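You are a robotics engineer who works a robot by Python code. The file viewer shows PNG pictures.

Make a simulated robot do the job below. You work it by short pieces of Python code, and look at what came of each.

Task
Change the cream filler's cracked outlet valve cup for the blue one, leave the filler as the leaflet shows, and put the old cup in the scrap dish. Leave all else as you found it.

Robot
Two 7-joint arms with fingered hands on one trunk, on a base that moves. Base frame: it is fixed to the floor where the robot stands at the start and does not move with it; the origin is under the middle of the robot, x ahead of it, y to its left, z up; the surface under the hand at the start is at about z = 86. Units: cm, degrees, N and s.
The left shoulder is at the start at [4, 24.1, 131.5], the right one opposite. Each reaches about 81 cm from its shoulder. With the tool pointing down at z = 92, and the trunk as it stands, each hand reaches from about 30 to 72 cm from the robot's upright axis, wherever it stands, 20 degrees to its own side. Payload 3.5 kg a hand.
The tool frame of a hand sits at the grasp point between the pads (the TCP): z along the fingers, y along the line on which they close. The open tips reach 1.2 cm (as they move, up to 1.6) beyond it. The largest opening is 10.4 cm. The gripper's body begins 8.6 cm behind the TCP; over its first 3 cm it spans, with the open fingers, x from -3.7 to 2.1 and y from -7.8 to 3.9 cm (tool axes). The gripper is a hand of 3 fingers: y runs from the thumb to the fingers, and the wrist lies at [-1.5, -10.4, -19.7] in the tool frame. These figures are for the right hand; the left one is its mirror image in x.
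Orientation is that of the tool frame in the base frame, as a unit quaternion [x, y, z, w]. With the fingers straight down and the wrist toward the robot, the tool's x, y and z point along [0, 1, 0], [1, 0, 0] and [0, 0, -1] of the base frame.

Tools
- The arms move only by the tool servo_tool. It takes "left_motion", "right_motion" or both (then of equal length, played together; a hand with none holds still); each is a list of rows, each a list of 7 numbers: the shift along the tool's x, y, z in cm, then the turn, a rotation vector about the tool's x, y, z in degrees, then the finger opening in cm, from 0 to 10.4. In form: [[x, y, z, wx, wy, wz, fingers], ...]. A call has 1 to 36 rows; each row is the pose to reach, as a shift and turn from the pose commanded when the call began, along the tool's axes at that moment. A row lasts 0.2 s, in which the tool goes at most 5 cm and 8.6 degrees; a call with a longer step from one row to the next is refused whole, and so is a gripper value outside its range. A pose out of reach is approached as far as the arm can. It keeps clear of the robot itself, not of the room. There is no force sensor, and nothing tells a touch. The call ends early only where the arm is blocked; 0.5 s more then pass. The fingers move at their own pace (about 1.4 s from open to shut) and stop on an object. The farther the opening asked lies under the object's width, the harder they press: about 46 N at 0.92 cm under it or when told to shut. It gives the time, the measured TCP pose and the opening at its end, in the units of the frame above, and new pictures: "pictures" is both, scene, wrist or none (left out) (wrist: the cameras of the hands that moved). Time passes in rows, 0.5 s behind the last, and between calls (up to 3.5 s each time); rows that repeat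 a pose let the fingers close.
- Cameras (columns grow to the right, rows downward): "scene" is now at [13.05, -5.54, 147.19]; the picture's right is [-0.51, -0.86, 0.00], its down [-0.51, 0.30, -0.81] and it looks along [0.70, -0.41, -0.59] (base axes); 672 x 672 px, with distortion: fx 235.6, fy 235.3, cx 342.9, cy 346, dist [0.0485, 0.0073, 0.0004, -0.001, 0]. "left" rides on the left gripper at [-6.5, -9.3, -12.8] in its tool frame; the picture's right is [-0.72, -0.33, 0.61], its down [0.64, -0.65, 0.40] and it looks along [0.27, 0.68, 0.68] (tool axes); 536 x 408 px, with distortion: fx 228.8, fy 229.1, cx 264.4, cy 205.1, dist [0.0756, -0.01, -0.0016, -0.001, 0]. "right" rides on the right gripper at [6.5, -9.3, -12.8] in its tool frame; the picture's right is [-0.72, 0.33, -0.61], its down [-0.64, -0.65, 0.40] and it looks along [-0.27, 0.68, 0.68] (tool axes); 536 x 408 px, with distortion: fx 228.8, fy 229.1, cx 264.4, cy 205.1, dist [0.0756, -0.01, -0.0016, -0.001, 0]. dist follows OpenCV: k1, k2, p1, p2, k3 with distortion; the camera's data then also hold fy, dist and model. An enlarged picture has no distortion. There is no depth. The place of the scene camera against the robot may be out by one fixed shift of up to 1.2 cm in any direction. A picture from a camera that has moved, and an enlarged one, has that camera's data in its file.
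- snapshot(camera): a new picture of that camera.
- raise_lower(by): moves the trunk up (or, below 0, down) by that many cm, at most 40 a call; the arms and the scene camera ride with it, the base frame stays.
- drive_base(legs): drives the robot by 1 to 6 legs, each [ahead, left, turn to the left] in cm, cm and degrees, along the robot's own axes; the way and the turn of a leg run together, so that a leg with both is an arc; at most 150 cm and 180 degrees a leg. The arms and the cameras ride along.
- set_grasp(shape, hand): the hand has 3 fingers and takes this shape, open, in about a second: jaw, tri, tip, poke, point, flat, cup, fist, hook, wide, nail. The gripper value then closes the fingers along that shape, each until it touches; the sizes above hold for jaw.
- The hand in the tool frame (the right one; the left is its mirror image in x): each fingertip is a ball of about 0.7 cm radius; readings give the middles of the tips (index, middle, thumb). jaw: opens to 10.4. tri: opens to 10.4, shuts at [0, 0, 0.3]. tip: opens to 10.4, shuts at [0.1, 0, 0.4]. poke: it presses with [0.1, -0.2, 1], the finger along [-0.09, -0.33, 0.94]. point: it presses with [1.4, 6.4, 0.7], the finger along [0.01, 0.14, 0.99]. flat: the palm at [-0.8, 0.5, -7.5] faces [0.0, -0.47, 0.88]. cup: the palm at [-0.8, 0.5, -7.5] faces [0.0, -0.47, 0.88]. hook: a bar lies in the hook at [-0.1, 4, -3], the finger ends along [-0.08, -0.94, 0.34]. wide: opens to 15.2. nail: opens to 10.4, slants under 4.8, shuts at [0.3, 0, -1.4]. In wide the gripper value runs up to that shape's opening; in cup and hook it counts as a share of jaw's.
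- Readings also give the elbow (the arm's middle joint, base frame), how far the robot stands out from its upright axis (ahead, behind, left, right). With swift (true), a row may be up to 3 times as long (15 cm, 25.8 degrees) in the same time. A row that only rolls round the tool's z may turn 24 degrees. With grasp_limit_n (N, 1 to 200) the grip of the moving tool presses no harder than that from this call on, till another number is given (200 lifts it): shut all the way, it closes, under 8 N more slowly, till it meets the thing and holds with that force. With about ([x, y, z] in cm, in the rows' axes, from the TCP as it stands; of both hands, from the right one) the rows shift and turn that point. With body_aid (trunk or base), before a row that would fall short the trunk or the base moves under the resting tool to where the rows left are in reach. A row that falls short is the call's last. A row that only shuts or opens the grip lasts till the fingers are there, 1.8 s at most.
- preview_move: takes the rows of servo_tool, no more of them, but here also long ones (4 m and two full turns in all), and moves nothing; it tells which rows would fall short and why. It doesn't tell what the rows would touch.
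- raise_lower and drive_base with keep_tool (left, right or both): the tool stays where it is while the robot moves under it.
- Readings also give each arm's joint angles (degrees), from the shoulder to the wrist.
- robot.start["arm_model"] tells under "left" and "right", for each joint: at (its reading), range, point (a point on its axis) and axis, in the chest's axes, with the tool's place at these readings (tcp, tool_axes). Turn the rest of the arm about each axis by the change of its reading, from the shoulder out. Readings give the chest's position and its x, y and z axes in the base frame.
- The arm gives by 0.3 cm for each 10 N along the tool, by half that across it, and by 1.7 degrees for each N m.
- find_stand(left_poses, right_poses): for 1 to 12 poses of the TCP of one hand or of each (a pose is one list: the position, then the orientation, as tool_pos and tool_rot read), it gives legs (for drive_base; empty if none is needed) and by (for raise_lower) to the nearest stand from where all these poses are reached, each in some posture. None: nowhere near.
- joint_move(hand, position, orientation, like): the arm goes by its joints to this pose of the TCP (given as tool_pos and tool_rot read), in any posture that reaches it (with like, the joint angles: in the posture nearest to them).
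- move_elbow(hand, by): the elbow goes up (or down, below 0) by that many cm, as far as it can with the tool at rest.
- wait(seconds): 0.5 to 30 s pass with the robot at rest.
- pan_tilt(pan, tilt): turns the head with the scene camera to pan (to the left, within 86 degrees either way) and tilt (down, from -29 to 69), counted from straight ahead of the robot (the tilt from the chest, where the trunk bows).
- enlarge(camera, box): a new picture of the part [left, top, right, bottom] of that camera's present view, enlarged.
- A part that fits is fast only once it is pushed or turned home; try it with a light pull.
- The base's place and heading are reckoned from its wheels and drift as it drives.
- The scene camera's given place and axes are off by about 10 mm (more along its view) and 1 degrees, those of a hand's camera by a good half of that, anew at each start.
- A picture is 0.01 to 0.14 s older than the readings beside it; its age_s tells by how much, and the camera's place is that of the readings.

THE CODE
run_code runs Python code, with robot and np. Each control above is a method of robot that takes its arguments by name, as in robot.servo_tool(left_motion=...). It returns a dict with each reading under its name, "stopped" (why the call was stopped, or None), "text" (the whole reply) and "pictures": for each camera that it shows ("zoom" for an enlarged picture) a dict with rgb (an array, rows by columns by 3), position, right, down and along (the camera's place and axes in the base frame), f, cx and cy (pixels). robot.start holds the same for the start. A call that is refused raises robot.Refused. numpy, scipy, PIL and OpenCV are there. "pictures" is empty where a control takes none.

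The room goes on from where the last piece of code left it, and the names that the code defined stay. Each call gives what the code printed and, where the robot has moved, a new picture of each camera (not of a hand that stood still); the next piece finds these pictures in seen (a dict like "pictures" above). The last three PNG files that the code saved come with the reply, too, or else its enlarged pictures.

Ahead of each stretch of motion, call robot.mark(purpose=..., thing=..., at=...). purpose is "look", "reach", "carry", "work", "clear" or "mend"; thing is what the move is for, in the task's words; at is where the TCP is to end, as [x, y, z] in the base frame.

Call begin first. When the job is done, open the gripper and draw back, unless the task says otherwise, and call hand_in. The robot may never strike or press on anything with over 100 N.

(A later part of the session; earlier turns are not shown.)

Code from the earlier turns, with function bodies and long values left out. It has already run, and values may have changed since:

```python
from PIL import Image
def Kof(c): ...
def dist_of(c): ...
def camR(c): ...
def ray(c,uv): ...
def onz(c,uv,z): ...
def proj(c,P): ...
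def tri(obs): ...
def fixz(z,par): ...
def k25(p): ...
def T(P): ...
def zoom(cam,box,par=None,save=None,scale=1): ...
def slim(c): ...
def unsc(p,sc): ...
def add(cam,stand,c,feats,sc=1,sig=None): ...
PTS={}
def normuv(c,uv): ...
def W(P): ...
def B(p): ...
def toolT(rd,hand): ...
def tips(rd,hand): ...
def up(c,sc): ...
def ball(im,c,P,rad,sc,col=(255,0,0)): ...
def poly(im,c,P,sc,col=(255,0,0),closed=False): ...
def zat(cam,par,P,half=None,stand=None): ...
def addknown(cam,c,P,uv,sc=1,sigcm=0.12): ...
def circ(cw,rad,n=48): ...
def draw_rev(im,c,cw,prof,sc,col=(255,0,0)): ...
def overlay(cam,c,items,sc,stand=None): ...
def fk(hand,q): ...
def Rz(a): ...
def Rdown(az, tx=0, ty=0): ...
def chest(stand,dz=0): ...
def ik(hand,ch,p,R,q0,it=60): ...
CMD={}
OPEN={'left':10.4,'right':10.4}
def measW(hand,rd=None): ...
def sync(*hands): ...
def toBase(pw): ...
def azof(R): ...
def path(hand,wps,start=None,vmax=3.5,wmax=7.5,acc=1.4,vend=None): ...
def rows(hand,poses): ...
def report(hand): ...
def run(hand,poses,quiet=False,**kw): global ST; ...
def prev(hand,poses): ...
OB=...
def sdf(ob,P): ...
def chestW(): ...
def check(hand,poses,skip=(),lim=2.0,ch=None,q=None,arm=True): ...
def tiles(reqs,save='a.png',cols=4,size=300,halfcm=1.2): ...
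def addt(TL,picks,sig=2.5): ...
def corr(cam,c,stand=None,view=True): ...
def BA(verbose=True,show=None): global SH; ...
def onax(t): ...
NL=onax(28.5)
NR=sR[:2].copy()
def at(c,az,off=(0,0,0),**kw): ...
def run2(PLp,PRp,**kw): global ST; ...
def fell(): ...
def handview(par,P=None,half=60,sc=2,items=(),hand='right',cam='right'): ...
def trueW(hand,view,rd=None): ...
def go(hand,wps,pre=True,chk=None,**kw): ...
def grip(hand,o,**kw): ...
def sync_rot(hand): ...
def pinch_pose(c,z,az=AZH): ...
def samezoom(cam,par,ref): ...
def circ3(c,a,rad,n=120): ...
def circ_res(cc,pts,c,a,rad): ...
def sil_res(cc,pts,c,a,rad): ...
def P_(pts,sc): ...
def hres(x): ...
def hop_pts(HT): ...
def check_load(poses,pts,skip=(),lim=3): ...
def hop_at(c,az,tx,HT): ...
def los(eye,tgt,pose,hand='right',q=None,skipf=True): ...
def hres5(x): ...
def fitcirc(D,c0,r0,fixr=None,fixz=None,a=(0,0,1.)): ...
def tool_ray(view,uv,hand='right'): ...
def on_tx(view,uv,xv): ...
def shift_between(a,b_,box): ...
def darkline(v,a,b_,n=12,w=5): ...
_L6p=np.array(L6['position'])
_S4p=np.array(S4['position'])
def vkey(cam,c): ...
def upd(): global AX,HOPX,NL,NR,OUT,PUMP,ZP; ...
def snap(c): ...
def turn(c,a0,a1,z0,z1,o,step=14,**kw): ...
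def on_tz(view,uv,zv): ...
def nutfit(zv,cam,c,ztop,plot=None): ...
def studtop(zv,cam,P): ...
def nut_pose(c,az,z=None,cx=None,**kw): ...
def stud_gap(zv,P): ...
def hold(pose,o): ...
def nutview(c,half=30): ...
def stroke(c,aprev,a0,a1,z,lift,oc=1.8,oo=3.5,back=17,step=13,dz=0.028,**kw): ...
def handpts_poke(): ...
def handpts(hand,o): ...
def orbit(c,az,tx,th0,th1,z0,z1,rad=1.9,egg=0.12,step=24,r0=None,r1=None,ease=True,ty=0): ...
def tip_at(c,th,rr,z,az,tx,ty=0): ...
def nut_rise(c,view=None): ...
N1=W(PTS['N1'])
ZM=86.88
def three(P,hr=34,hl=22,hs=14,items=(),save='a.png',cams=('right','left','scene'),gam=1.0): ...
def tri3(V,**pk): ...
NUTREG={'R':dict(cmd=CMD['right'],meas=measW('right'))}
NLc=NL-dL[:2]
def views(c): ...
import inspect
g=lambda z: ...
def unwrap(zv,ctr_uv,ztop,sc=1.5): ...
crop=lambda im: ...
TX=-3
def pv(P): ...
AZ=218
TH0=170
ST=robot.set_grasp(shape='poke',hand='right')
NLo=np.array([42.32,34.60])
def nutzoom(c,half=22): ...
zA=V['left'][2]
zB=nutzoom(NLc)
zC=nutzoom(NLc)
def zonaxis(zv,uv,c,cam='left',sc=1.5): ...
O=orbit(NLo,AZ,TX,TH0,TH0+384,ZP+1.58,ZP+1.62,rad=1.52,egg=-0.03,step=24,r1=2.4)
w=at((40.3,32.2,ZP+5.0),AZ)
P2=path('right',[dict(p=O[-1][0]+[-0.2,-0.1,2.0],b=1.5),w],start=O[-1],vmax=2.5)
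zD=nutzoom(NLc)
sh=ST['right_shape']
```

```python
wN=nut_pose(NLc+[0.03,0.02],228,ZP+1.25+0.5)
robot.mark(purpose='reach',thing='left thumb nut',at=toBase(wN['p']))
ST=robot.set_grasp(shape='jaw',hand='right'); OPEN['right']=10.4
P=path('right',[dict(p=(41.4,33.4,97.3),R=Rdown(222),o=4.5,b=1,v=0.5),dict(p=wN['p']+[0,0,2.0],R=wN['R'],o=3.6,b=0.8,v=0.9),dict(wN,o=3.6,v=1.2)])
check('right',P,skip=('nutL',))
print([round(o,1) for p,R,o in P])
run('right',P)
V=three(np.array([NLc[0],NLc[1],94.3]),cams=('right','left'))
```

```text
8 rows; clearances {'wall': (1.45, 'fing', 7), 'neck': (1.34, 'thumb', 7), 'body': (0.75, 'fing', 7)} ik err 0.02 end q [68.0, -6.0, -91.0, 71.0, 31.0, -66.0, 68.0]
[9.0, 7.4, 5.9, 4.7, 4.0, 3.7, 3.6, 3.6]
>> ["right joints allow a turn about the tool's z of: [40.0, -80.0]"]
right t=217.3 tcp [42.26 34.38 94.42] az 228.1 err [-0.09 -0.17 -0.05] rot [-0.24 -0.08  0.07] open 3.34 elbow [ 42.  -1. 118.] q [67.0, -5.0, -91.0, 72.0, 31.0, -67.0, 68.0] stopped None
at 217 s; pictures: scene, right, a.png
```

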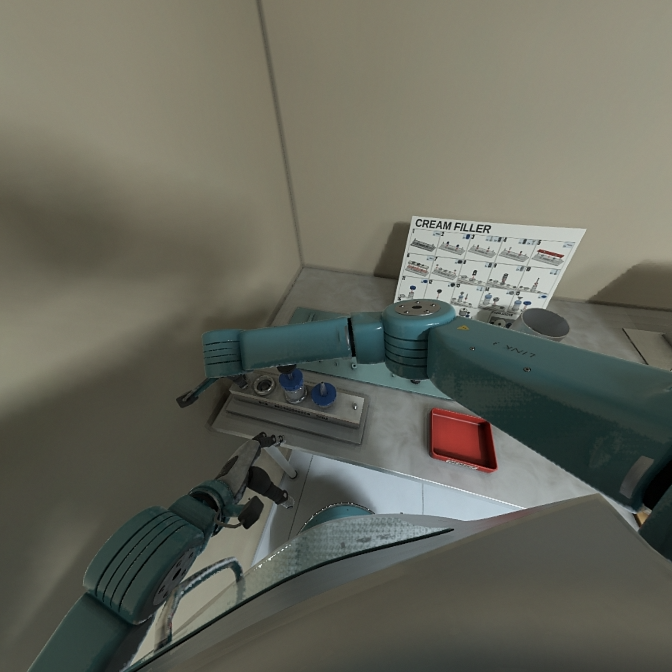

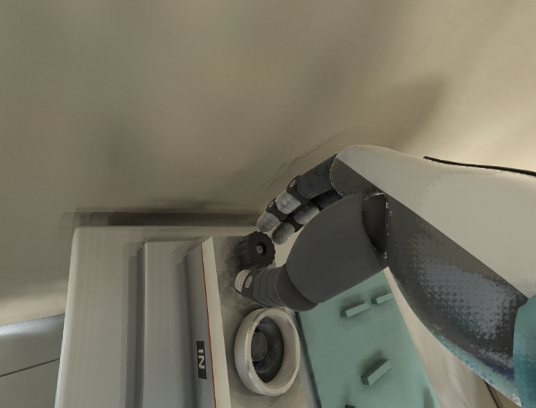

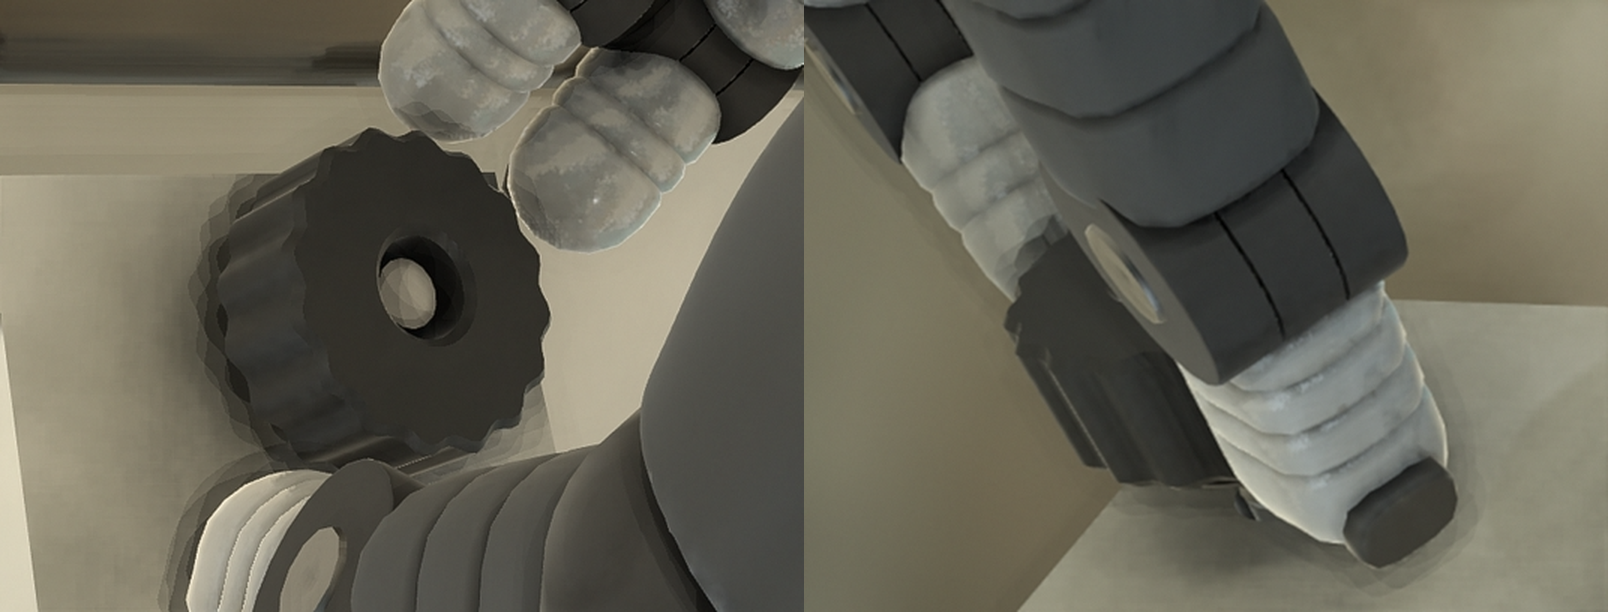

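```python
def intool(zv,uv,zt=None,zW=None,sc=1.5):
    cc=corr('right',zv,view=False); p,R=toolT(ST,'right'); o,d=ray(cc,P_(uv,sc))
    if zW is not None: X=o+d*(B((0,0,zW))[2]-o[2])/d[2]; return (X-p)@R
    ot=(o-p)@R; dt=d@R; return ot+dt*(zt-ot[2])/dt[2]
t=intool(V['right'][2],(427,287),zW=94.54); print(t)
p,R=CMD['right']; dxy=R@np.array([t[0]-0.06,t[1],0]); print(dxy)
```

```text
[ 0.14  0.34 -0.12]
[0.17 0.3  0.  ]
at 217 s; pictures: none, as the robot has not moved
```

```python
p,R=CMD['right']; p=p+[0.12,0.2,0]
P=[(p,R,2.9),(p,R,1.85)]
run('right',P,quiet=True); print(ST['right_gripper'] if 'right_gripper' in ST else [k for k in ST if 'right' in k])
robot.mark(purpose='carry',thing='left thumb nut',at=toBase((N1[0],N1[1],88.15)))
run('right',[(p+[0,0,dz],R,1.85) for dz in (0.25,0.7,1.3,2.0)])
V=three(np.array([NLc[0],NLc[1],95.5]),cams=('right','left'),hr=40,hl=30)
```

```text
>> ["right joints allow a turn about the tool's z of: [40.0, -80.0]"]
['right_tool_pos', 'right_tool_rot', 'right_opening', 'right_shape', 'right_fingertips', 'right_joint angles', 'right_elbow', "right joints allow a turn about the tool's z of"]
>> ["right joints allow a turn about the tool's z of: [40.0, -80.0]"]
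right t=219.9 tcp [42.35 34.72 96.36] az 228.1 err [-0.12 -0.04 -0.11] rot [-0.24 -0.08  0.07] open 1.97 elbow [ 43.  -1. 119.] q [70.0, -5.0, -90.0, 74.0, 33.0, -69.0, 68.0] stopped None
at 220 s; pictures: scene, right, a.png
```

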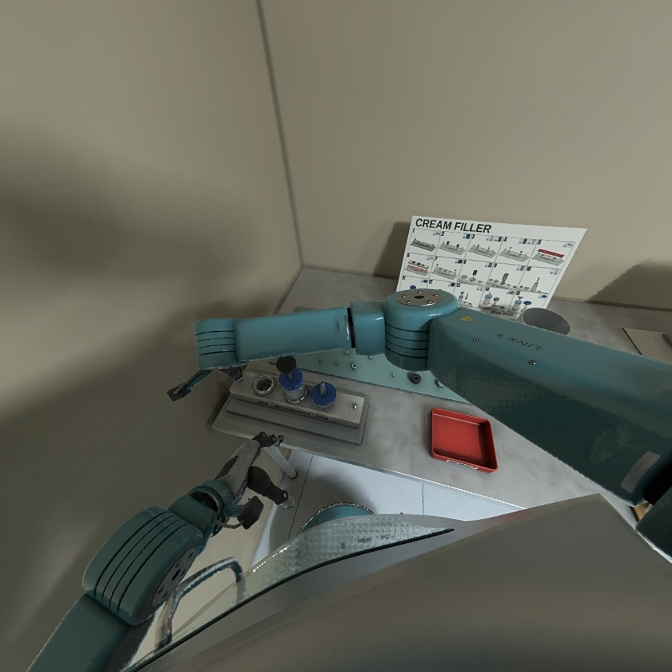

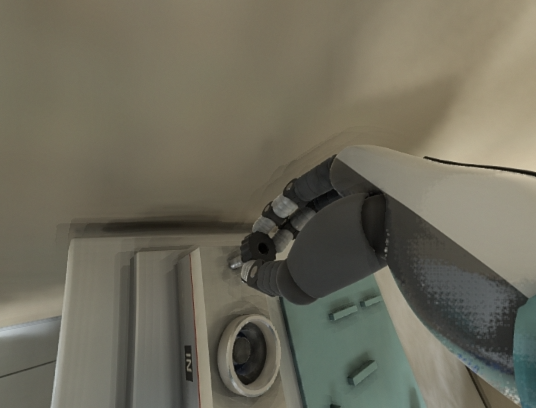

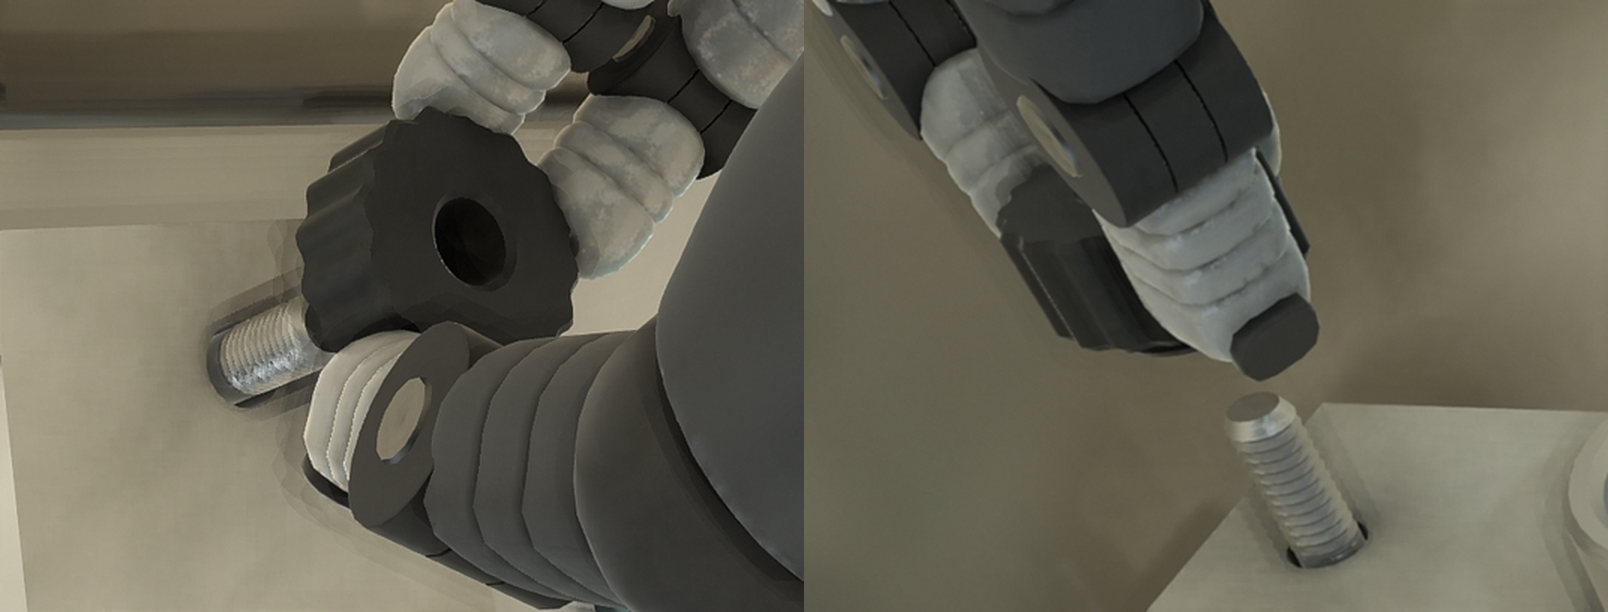

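```python
t=intool(V['right'][2],(473,241),zt=-0.12,sc=1.5); print(t)
NUTREG['Lpick']=dict(cmd=(p,R),tool=t)
hov=at((N1[0]-0.08,N1[1]-0.14,89.45),228,(t[0],t[1],0))
for wps in ([dict(p=(46,33.5,99.5),b=3),dict(p=(55,24,99),b=6),dict(p=(56,4,96),b=4),dict(p=hov['p']+[0,0,2.5],b=2),dict(hov,v=1.5)],):
    P=path('right',wps,vmax=4.2); check('right',P,skip=('nutL',),lim=3); pv(P)
```

```text
[ 0.03  0.36 -0.12]
15 rows; clearances {'neck': (3.0, 'thumb', 0), 'wall': (1.59, 'fing', 0), 'mat': (1.5, 'fing', 14), 'nutRp': (2.5, 'thumb', 14), 'table': (2.2, 'fing', 14)} ik err 0.02 end q [56.0, 64.0, -91.0, 114.0, 25.0, -40.0, 58.0]
every row is in reach
right fingertips at the last pose, as now bent (base frame): [[65.2, -35.3, 89.1], [65.7, -37.0, 89.2], [62.3, -37.4, 89.2]]
at 220 s; pictures: scene
```

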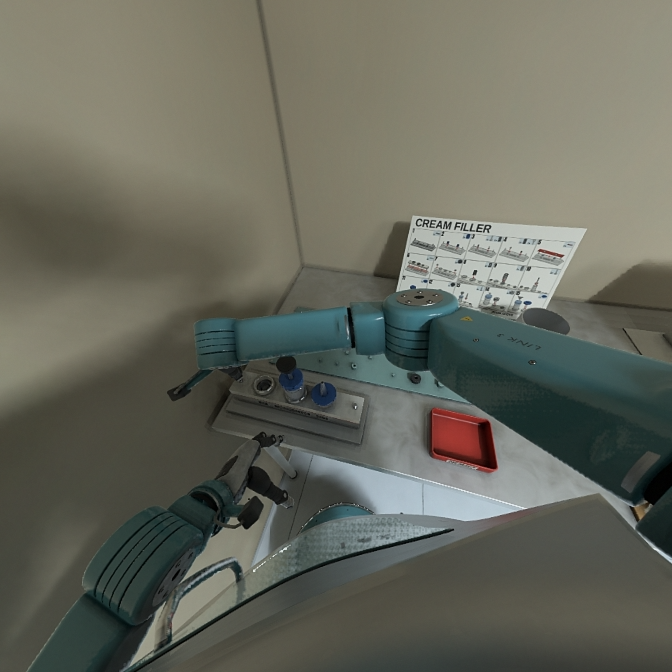

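```python
hov=at((N1[0]-0.06,N1[1]-0.1,89.5),228,(0.03,0.25,0))
go('right',[dict(p=(46,33.5,99.5),b=3),dict(p=(55,24,99),b=6),dict(p=(56,4,96),b=4),dict(p=hov['p']+[0,0,2.5],b=2),dict(hov,v=1.5)],vmax=4.2)
OB['nutL']=('c',42.37,34.73,0.4,92,94.3)
V=three(np.array([N1[0],N1[1],88.6]),hr=40,hl=18,hs=14,gam=0.7)
```

```text
>> ["right joints allow a turn about the tool's z of: [130.0, -20.0]"]
right t=223.4 tcp [54.66 -2.64 89.36] az 228.1 err [-0.18 -0.17 -0.14] rot [-0.24 -0.08  0.07] open 1.96 elbow [ 44. -36. 122.] q [56.0, 64.0, -91.0, 114.0, 25.0, -40.0, 58.0] stopped None
at 223 s; pictures: scene, right, a.png
```

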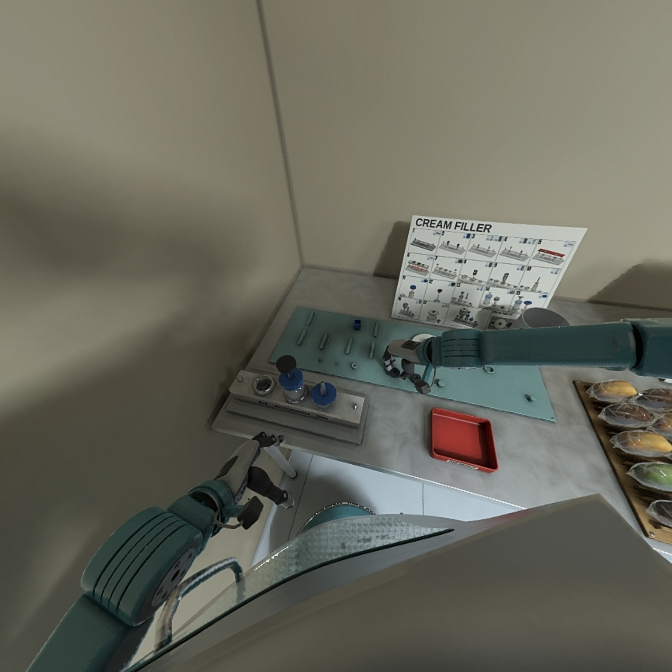

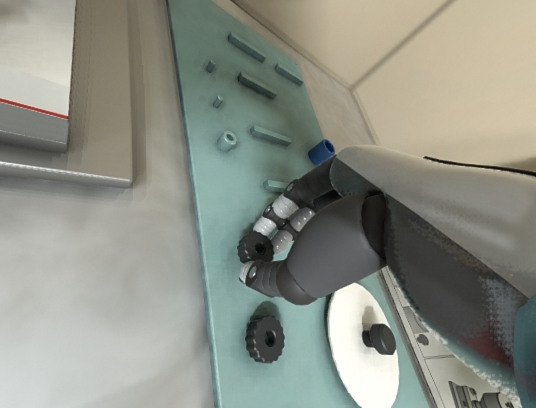

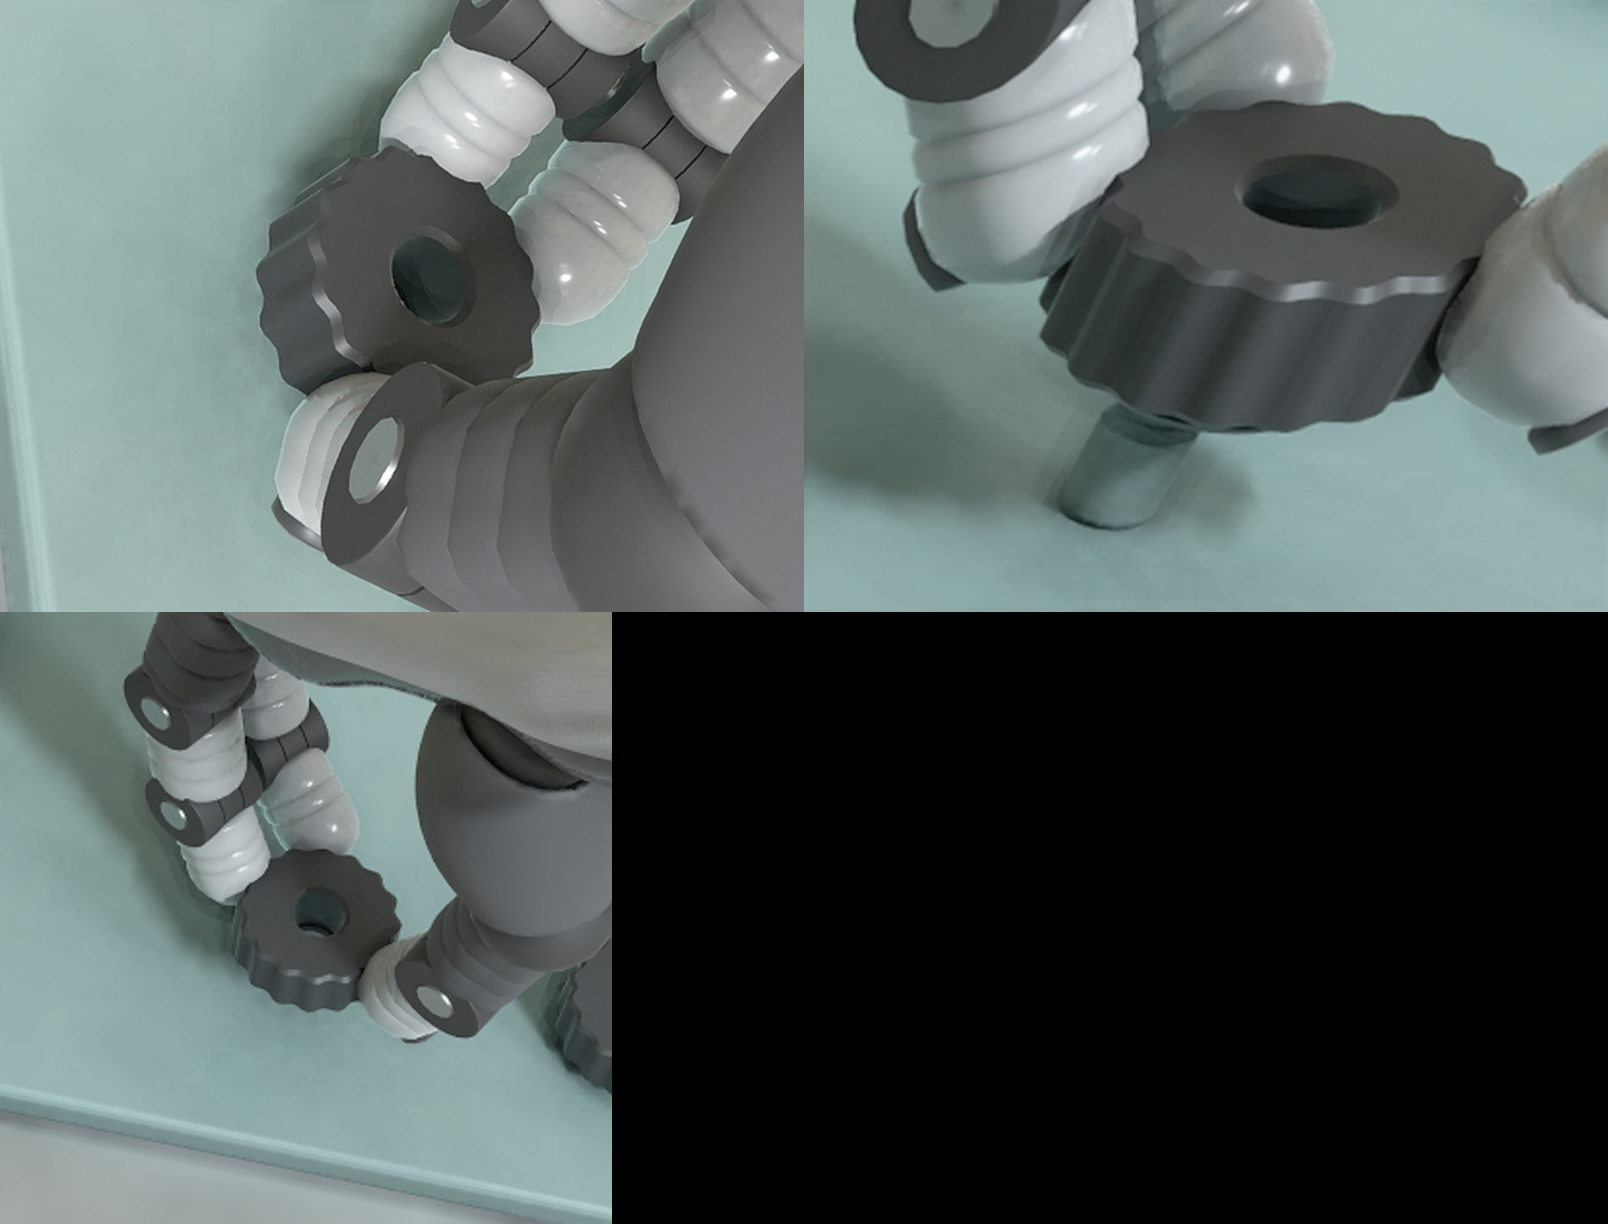

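```python
H=tri3(V,right=(433,275),left=(1316,191),scene=(322,909)); print(N1, CMD['right'][0])
cc,ff,_=V['left']; print('peg base',W(onz(cc,ff((1110,497)),B((0,0,ZM))[2])))
RV=snap('right'); SV=snap('scene'); LV=snap('left')
z1=zoom('right',[190,20,370,157],RV); z2=zoom('scene',[285,290,395,400],SV); z3=zoom('right',[220,110,340,201],RV)
Image.fromarray(z1['rgb']).resize((1072,816),Image.LANCZOS).save('a.png'); Image.fromarray(z2['rgb']).resize((1008,1008),Image.LANCZOS).save('b.png')
Image.fromarray(LV['rgb']).resize((1072,816),Image.LANCZOS).save('c.png')
```

```text
tri [54.62 -2.2  89.73] [0.08, 0.05, 0.09]
[55.04 -2.17 87.71] [54.84 -2.48 89.5 ]
peg base [55.32 -2.36 86.88]
at 223 s; pictures: a.png, b.png, c.png
```

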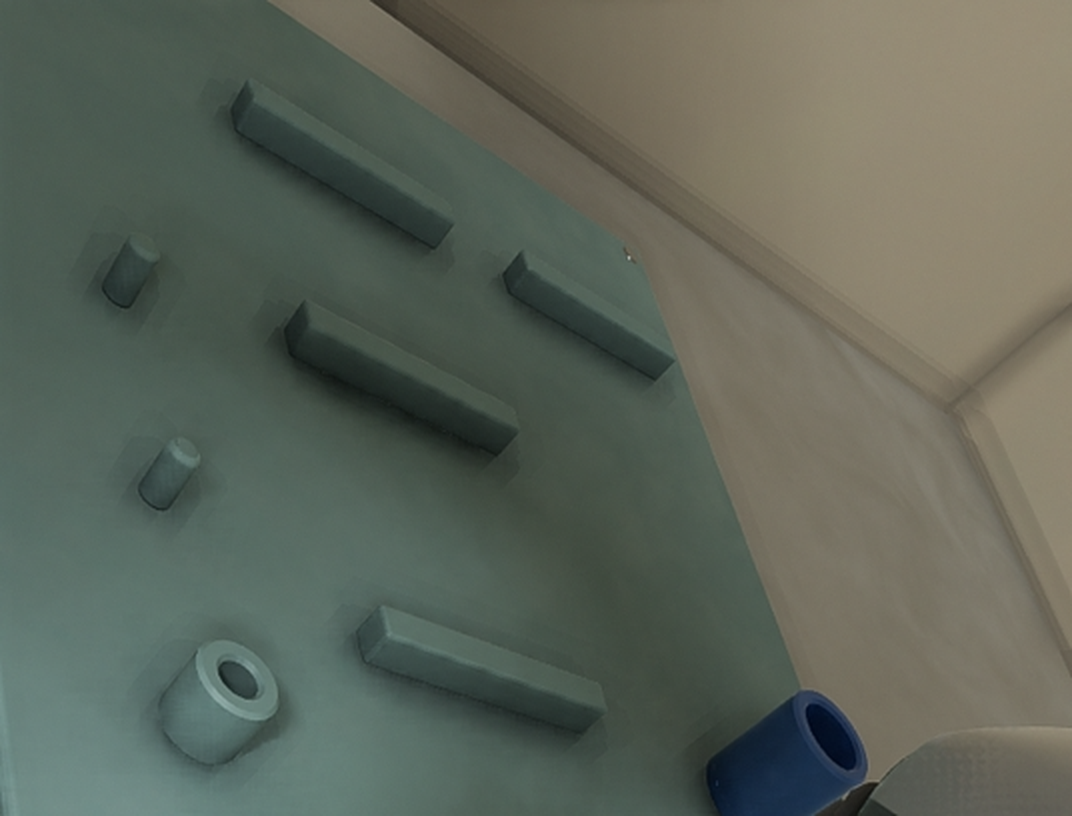

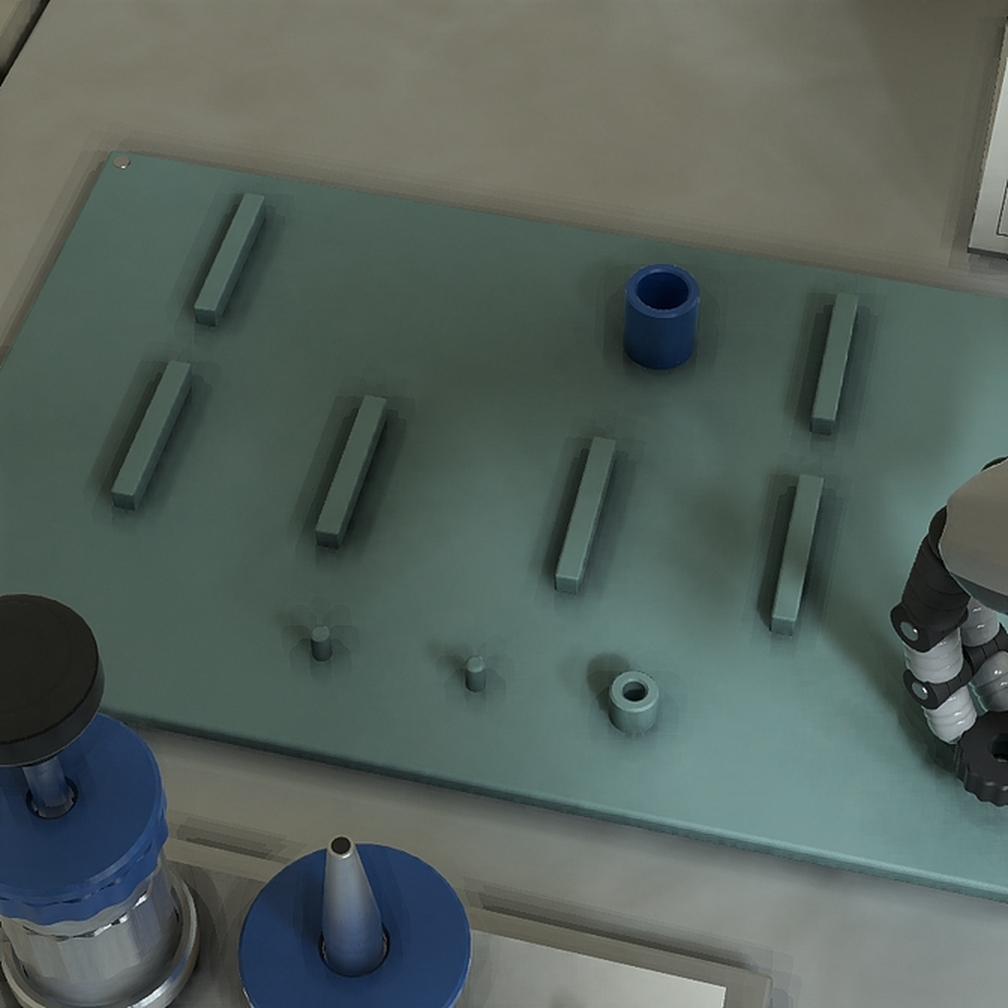

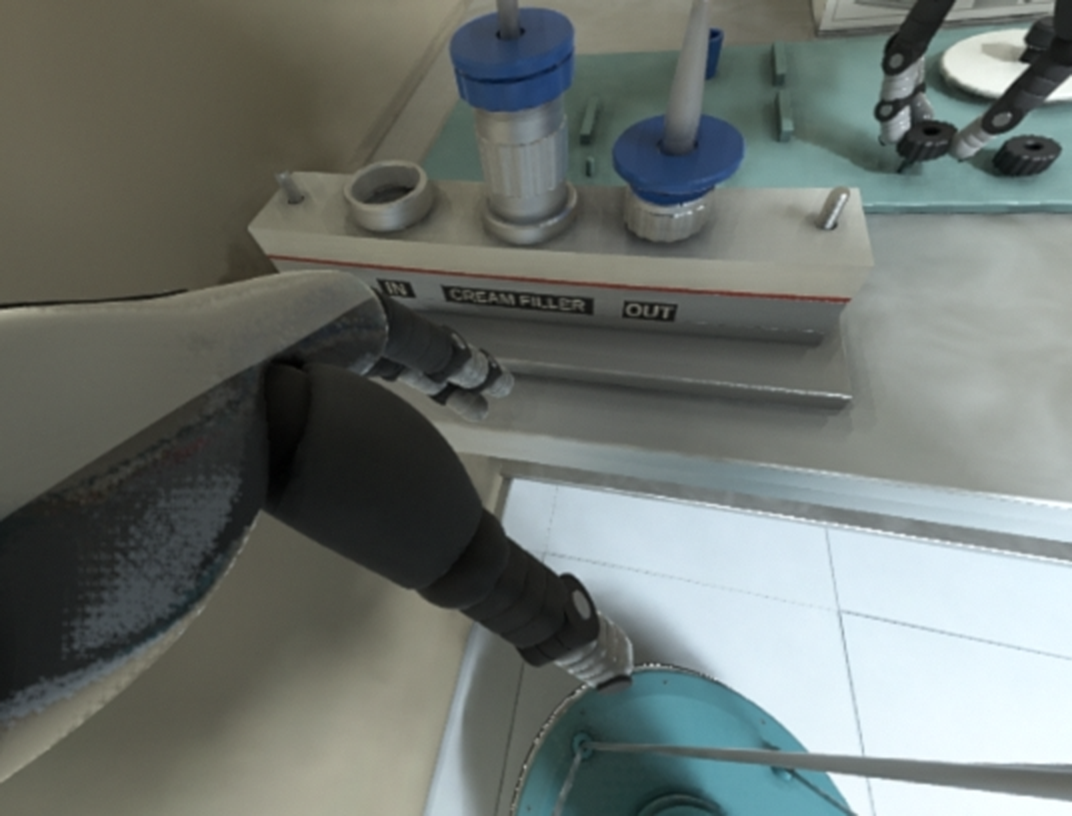

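```python
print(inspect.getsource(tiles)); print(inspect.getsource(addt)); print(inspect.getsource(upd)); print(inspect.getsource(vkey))
print(tri3(V,right=(433,275),scene=(322,909)))
def shifted(V,cam,uv,P):
    cc,ff,zz=V[cam]; o,d=ray(cc,ff(uv)); Pb=B(P); e=Pb-(o+d*((Pb-o)@d)/(d@d)); c2=dict(cc); c2['position']=cc['position']+e; V2=dict(V); V2[cam]=(c2,ff,zz); print('shift',cam,e); return V2
V2=shifted(V,'left',(1110,497),(N1[0],N1[1],ZM))
H=tri3(V2,right=(433,275),left=(1316,191),scene=(322,909))
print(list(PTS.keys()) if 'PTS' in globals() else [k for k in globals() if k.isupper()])
```

```text
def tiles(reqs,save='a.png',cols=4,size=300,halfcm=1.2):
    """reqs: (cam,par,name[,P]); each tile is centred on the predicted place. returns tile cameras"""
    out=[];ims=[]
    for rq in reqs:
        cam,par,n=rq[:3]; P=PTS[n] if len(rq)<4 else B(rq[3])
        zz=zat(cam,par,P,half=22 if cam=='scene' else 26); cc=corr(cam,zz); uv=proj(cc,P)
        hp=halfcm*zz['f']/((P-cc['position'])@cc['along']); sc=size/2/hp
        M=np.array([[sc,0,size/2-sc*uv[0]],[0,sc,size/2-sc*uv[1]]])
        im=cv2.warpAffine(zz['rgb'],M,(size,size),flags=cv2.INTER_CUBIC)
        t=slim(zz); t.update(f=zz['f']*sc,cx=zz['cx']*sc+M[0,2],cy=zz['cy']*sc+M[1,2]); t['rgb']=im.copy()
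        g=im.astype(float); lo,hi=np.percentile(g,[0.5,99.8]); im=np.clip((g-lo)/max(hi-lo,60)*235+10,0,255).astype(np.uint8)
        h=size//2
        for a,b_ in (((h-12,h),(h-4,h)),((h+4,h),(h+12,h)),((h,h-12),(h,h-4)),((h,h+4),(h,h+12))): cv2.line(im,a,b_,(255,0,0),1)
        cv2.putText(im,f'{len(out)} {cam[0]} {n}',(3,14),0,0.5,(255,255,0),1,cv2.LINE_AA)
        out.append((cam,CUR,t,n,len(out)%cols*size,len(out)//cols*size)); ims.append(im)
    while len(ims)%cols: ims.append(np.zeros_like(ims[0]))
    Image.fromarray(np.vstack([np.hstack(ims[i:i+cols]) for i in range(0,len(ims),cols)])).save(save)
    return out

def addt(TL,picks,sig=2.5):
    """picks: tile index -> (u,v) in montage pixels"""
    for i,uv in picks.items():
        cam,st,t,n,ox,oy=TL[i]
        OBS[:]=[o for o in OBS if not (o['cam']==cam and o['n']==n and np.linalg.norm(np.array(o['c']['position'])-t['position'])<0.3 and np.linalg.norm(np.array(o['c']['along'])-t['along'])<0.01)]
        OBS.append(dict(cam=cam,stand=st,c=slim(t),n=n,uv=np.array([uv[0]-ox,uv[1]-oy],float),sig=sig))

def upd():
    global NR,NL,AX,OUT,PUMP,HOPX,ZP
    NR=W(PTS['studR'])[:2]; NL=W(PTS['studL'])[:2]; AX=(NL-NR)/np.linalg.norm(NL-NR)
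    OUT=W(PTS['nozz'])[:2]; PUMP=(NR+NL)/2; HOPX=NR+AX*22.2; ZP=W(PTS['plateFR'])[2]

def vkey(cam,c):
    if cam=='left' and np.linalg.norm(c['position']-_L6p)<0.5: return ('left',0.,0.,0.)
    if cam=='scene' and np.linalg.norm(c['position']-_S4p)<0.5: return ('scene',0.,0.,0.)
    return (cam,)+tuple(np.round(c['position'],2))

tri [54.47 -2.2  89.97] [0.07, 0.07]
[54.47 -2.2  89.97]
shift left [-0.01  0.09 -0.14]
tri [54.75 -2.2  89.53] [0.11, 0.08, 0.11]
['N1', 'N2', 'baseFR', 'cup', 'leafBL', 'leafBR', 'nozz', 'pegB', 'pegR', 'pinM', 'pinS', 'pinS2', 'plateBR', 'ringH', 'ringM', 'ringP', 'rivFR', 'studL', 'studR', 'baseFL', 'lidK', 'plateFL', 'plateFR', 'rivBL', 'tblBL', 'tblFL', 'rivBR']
at 223 s; pictures: none, as the robot has not moved
```

```python
TL=tiles([('right',RV,'pinS'),('right',RV,'pinS2'),('right',RV,'ringP'),('right',RV,'cup'),('scene',SV,'pinS'),('scene',SV,'ringP'),('scene',SV,'studR'),('scene',SV,'cup'),('left',LV,'studR'),('left',LV,'studL'),('left',LV,'nozz'),('left',LV,'plateFR')])
print(vkey('left',LV),vkey('scene',SV),LV['position'],_L6p,SV['position'],_S4p)
```

```text
('left', 0.0, 0.0, 0.0) ('scene', 0.0, 0.0, 0.0) [ 39.64  -6.16 107.88] [ 39.69  -6.24 107.9 ] [ 33.62 -15.32 144.26] [ 33.59 -15.32 144.4 ]
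at 223 s; pictures: a.png
```

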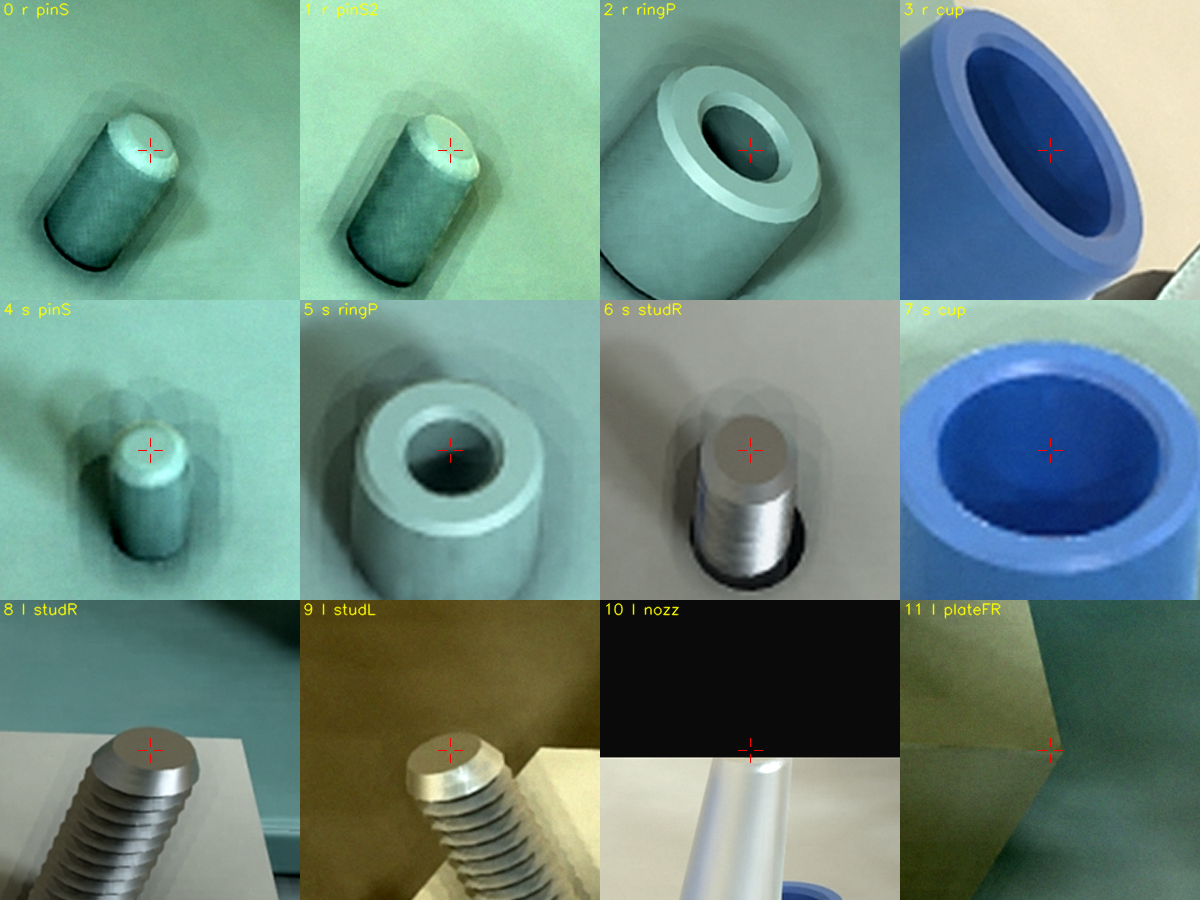

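```python
addt(TL,{0:(147,139),1:(449,139),2:(742,135),3:(1043,140),4:(150,450),5:(453,450),6:(752,447),7:(1050,450),8:(151,747),9:(447,753)})
BA(verbose=False); upd()
V={c:(corr(c,v[2]),v[1],v[2]) for c,v in V.items()}
print(tri3(V,left=(1316,191),scene=(322,909)))
H=tri3(V,right=(433,275),left=(1316,191),scene=(322,909))
cc,ff,_=V['left']
for z in (ZM,87.7): print(proj(cc,B((*W(PTS['N1'])[:2],z)))*1.5+[804,0])
print(W(PTS['N1']),NR,NL,ZP)
```

```text
Traceback (most recent call last):
  File "code105", line 3, in <module>
    BA(verbose=False); upd()
    ~~^^^^^^^^^^^^^^^
  File "code27", line 43, in BA
    r0=res(x); J=np.stack([(res(x+1e-6*np.eye(1,len(x),k)[0])-r0)/1e-6 for k in range(len(x))],1)
  File "code27", line 38, in res
    pr=[cal[0,:3]/0.017,cal[0,3:]/0.8,x[18:21]/0.6,cal[1:,:3].ravel()/0.01,cal[1:,3:].ravel()/0.5,(sd[:-1]/[1.5,1.5,0.02]).ravel(),(Vw/SV).ravel(),(P[sz[:,0],2]-P[sz[:,1],2])/0.04]
                                                                                                                                    ~~^~~
TypeError: unsupported operand type(s) for /: 'float' and 'dict'
at 223 s; pictures: none, as the robot has not moved
```

```python
SVW=SV; SV=np.r_[[0.002]*3,[0.12]*3]
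BA(verbose=False); upd()
V={c:(corr(c,v[2]),v[1],v[2]) for c,v in V.items()}
print(tri3(V,left=(1316,191),scene=(322,909)))
H=tri3(V,right=(433,275),left=(1316,191),scene=(322,909))
cc,ff,_=V['left']
for z in (ZM,87.7): print(proj(cc,B((*W(PTS['N1'])[:2],z)))*1.5+[804,0])
print(W(PTS['N1']),NR,NL,ZP)
```

```text
tri [54.74 -2.27 89.62] [0.02, 0.02]
[54.74 -2.27 89.62]
tri [54.69 -2.24 89.66] [0.03, 0.03, 0.03]
[1091.37  518.5 ]
[1147.36  419.72]
[55.01 -2.16 87.73] [41.29  6.32] [42.3  34.67] 92.74246617609164
at 223 s; pictures: none, as the robot has not moved
```

```python
p,R=CMD['right']; p=p+[0.30,0.05,0]
run('right',[(p+[0,0,dz],R,1.85) for dz in (-0.1,-0.4,-0.8,-1.1,-1.27)])
V=three(np.array([N1[0],N1[1],88.0]),hr=40,hl=18,hs=14,gam=0.7)
```

```text
>> ["right joints allow a turn about the tool's z of: [140.0, -20.0]"]
right t=224.9 tcp [55.07 -2.43 88.32] az 228.1 err [-0.07 -0.01  0.09] rot [-0.24 -0.08  0.07] open 1.94 elbow [ 44. -35. 121.] q [55.0, 63.0, -91.0, 112.0, 24.0, -39.0, 58.0] stopped None
at 225 s; pictures: scene, right, a.png
```

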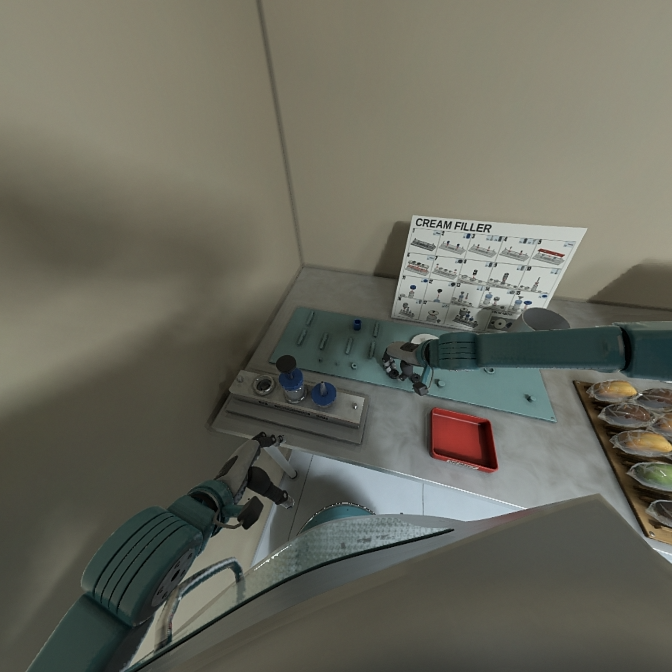

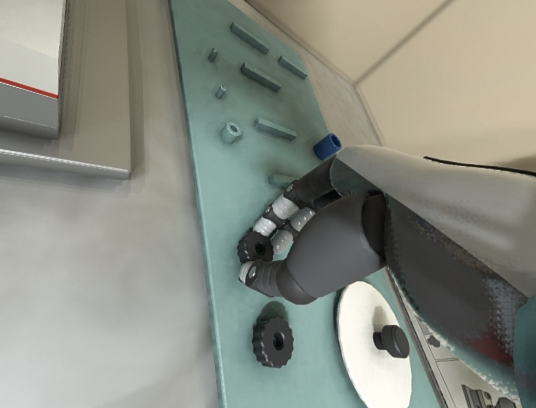

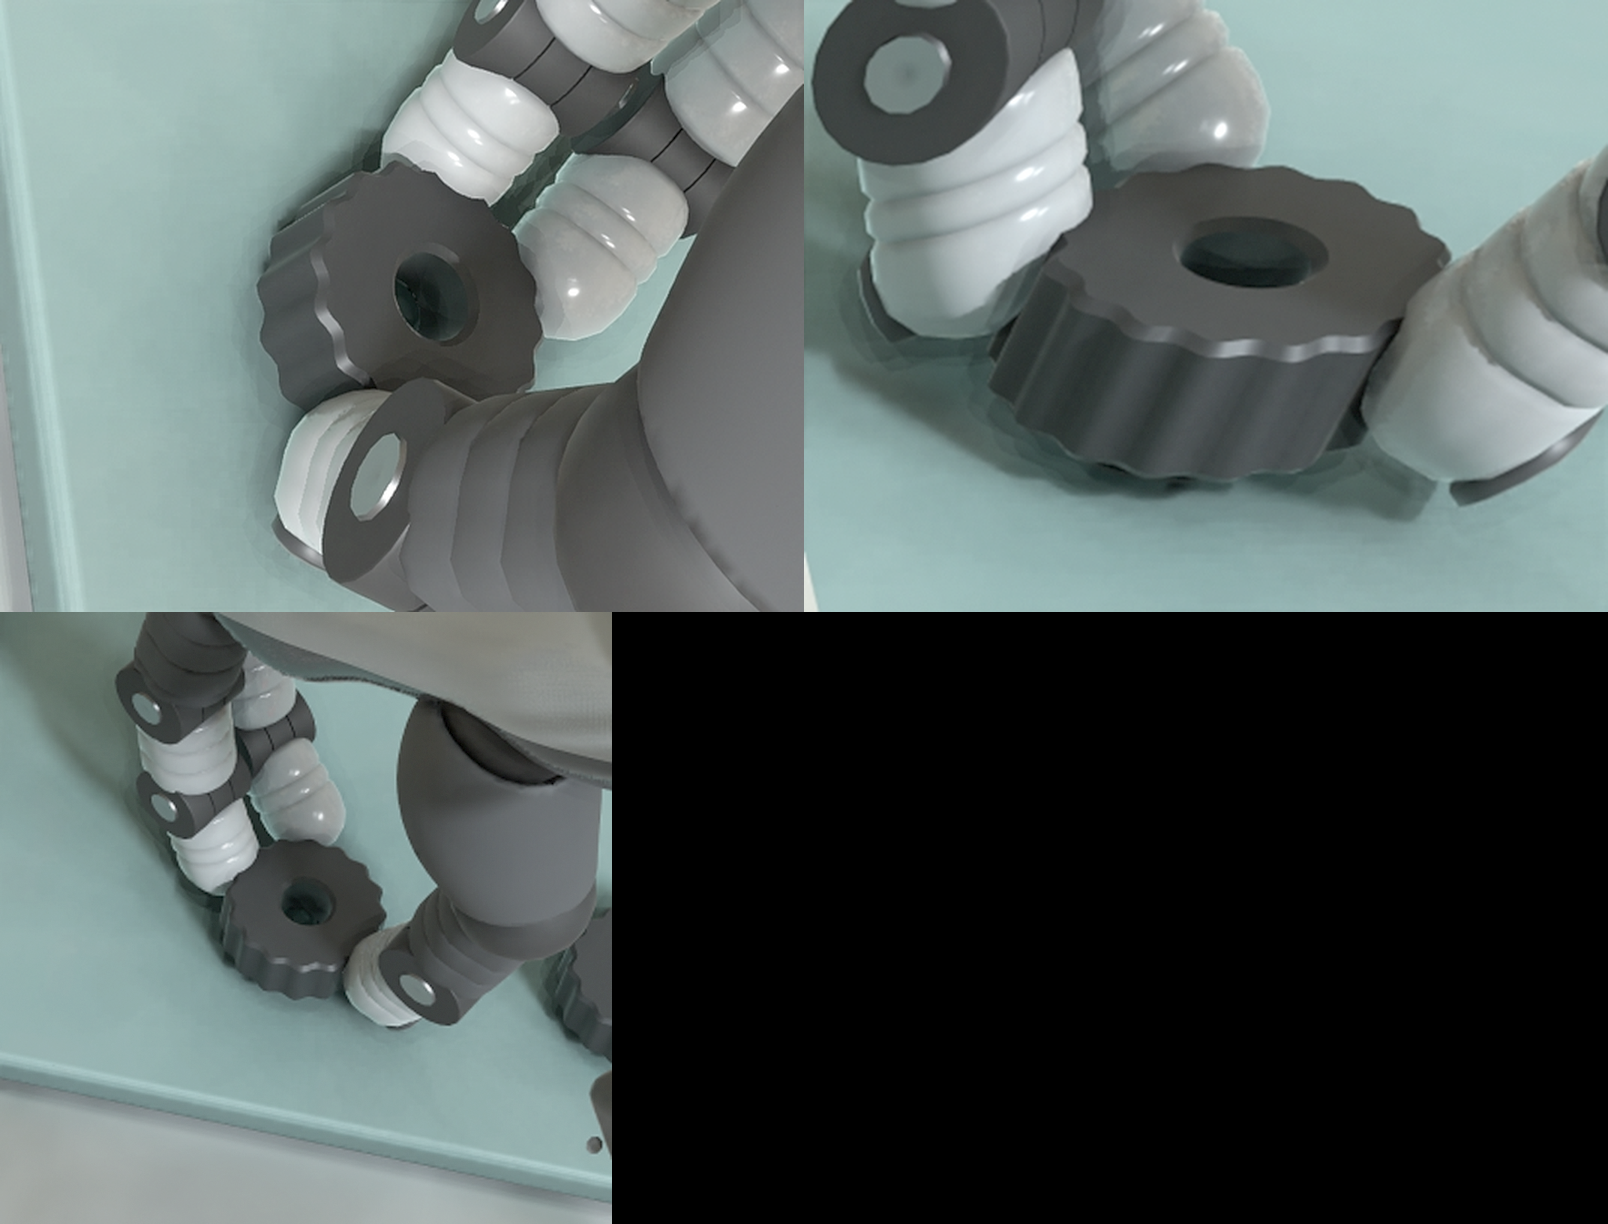

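```python
H=tri3(V,left=(1251,252),scene=(308,901))
S_=snap('scene')
za=zoom('scene',[398,255,478,335],S_); zb=zoom('scene',[470,255,560,345],S_); zc=zoom('scene',[402,213,492,303],S_)
Image.fromarray(za['rgb']).resize((1200,1200),Image.LANCZOS).save('a.png'); Image.fromarray(zb['rgb']).resize((1200,1200),Image.LANCZOS).save('b.png')
zc=zoom('scene',[480,215,590,325],S_); Image.fromarray(zc['rgb']).resize((1200,1200),Image.LANCZOS).save('c.png')
```

```text
tri [54.99 -2.22 88.42] [0.01, 0.01]
at 225 s; pictures: a.png, b.png, c.png
```

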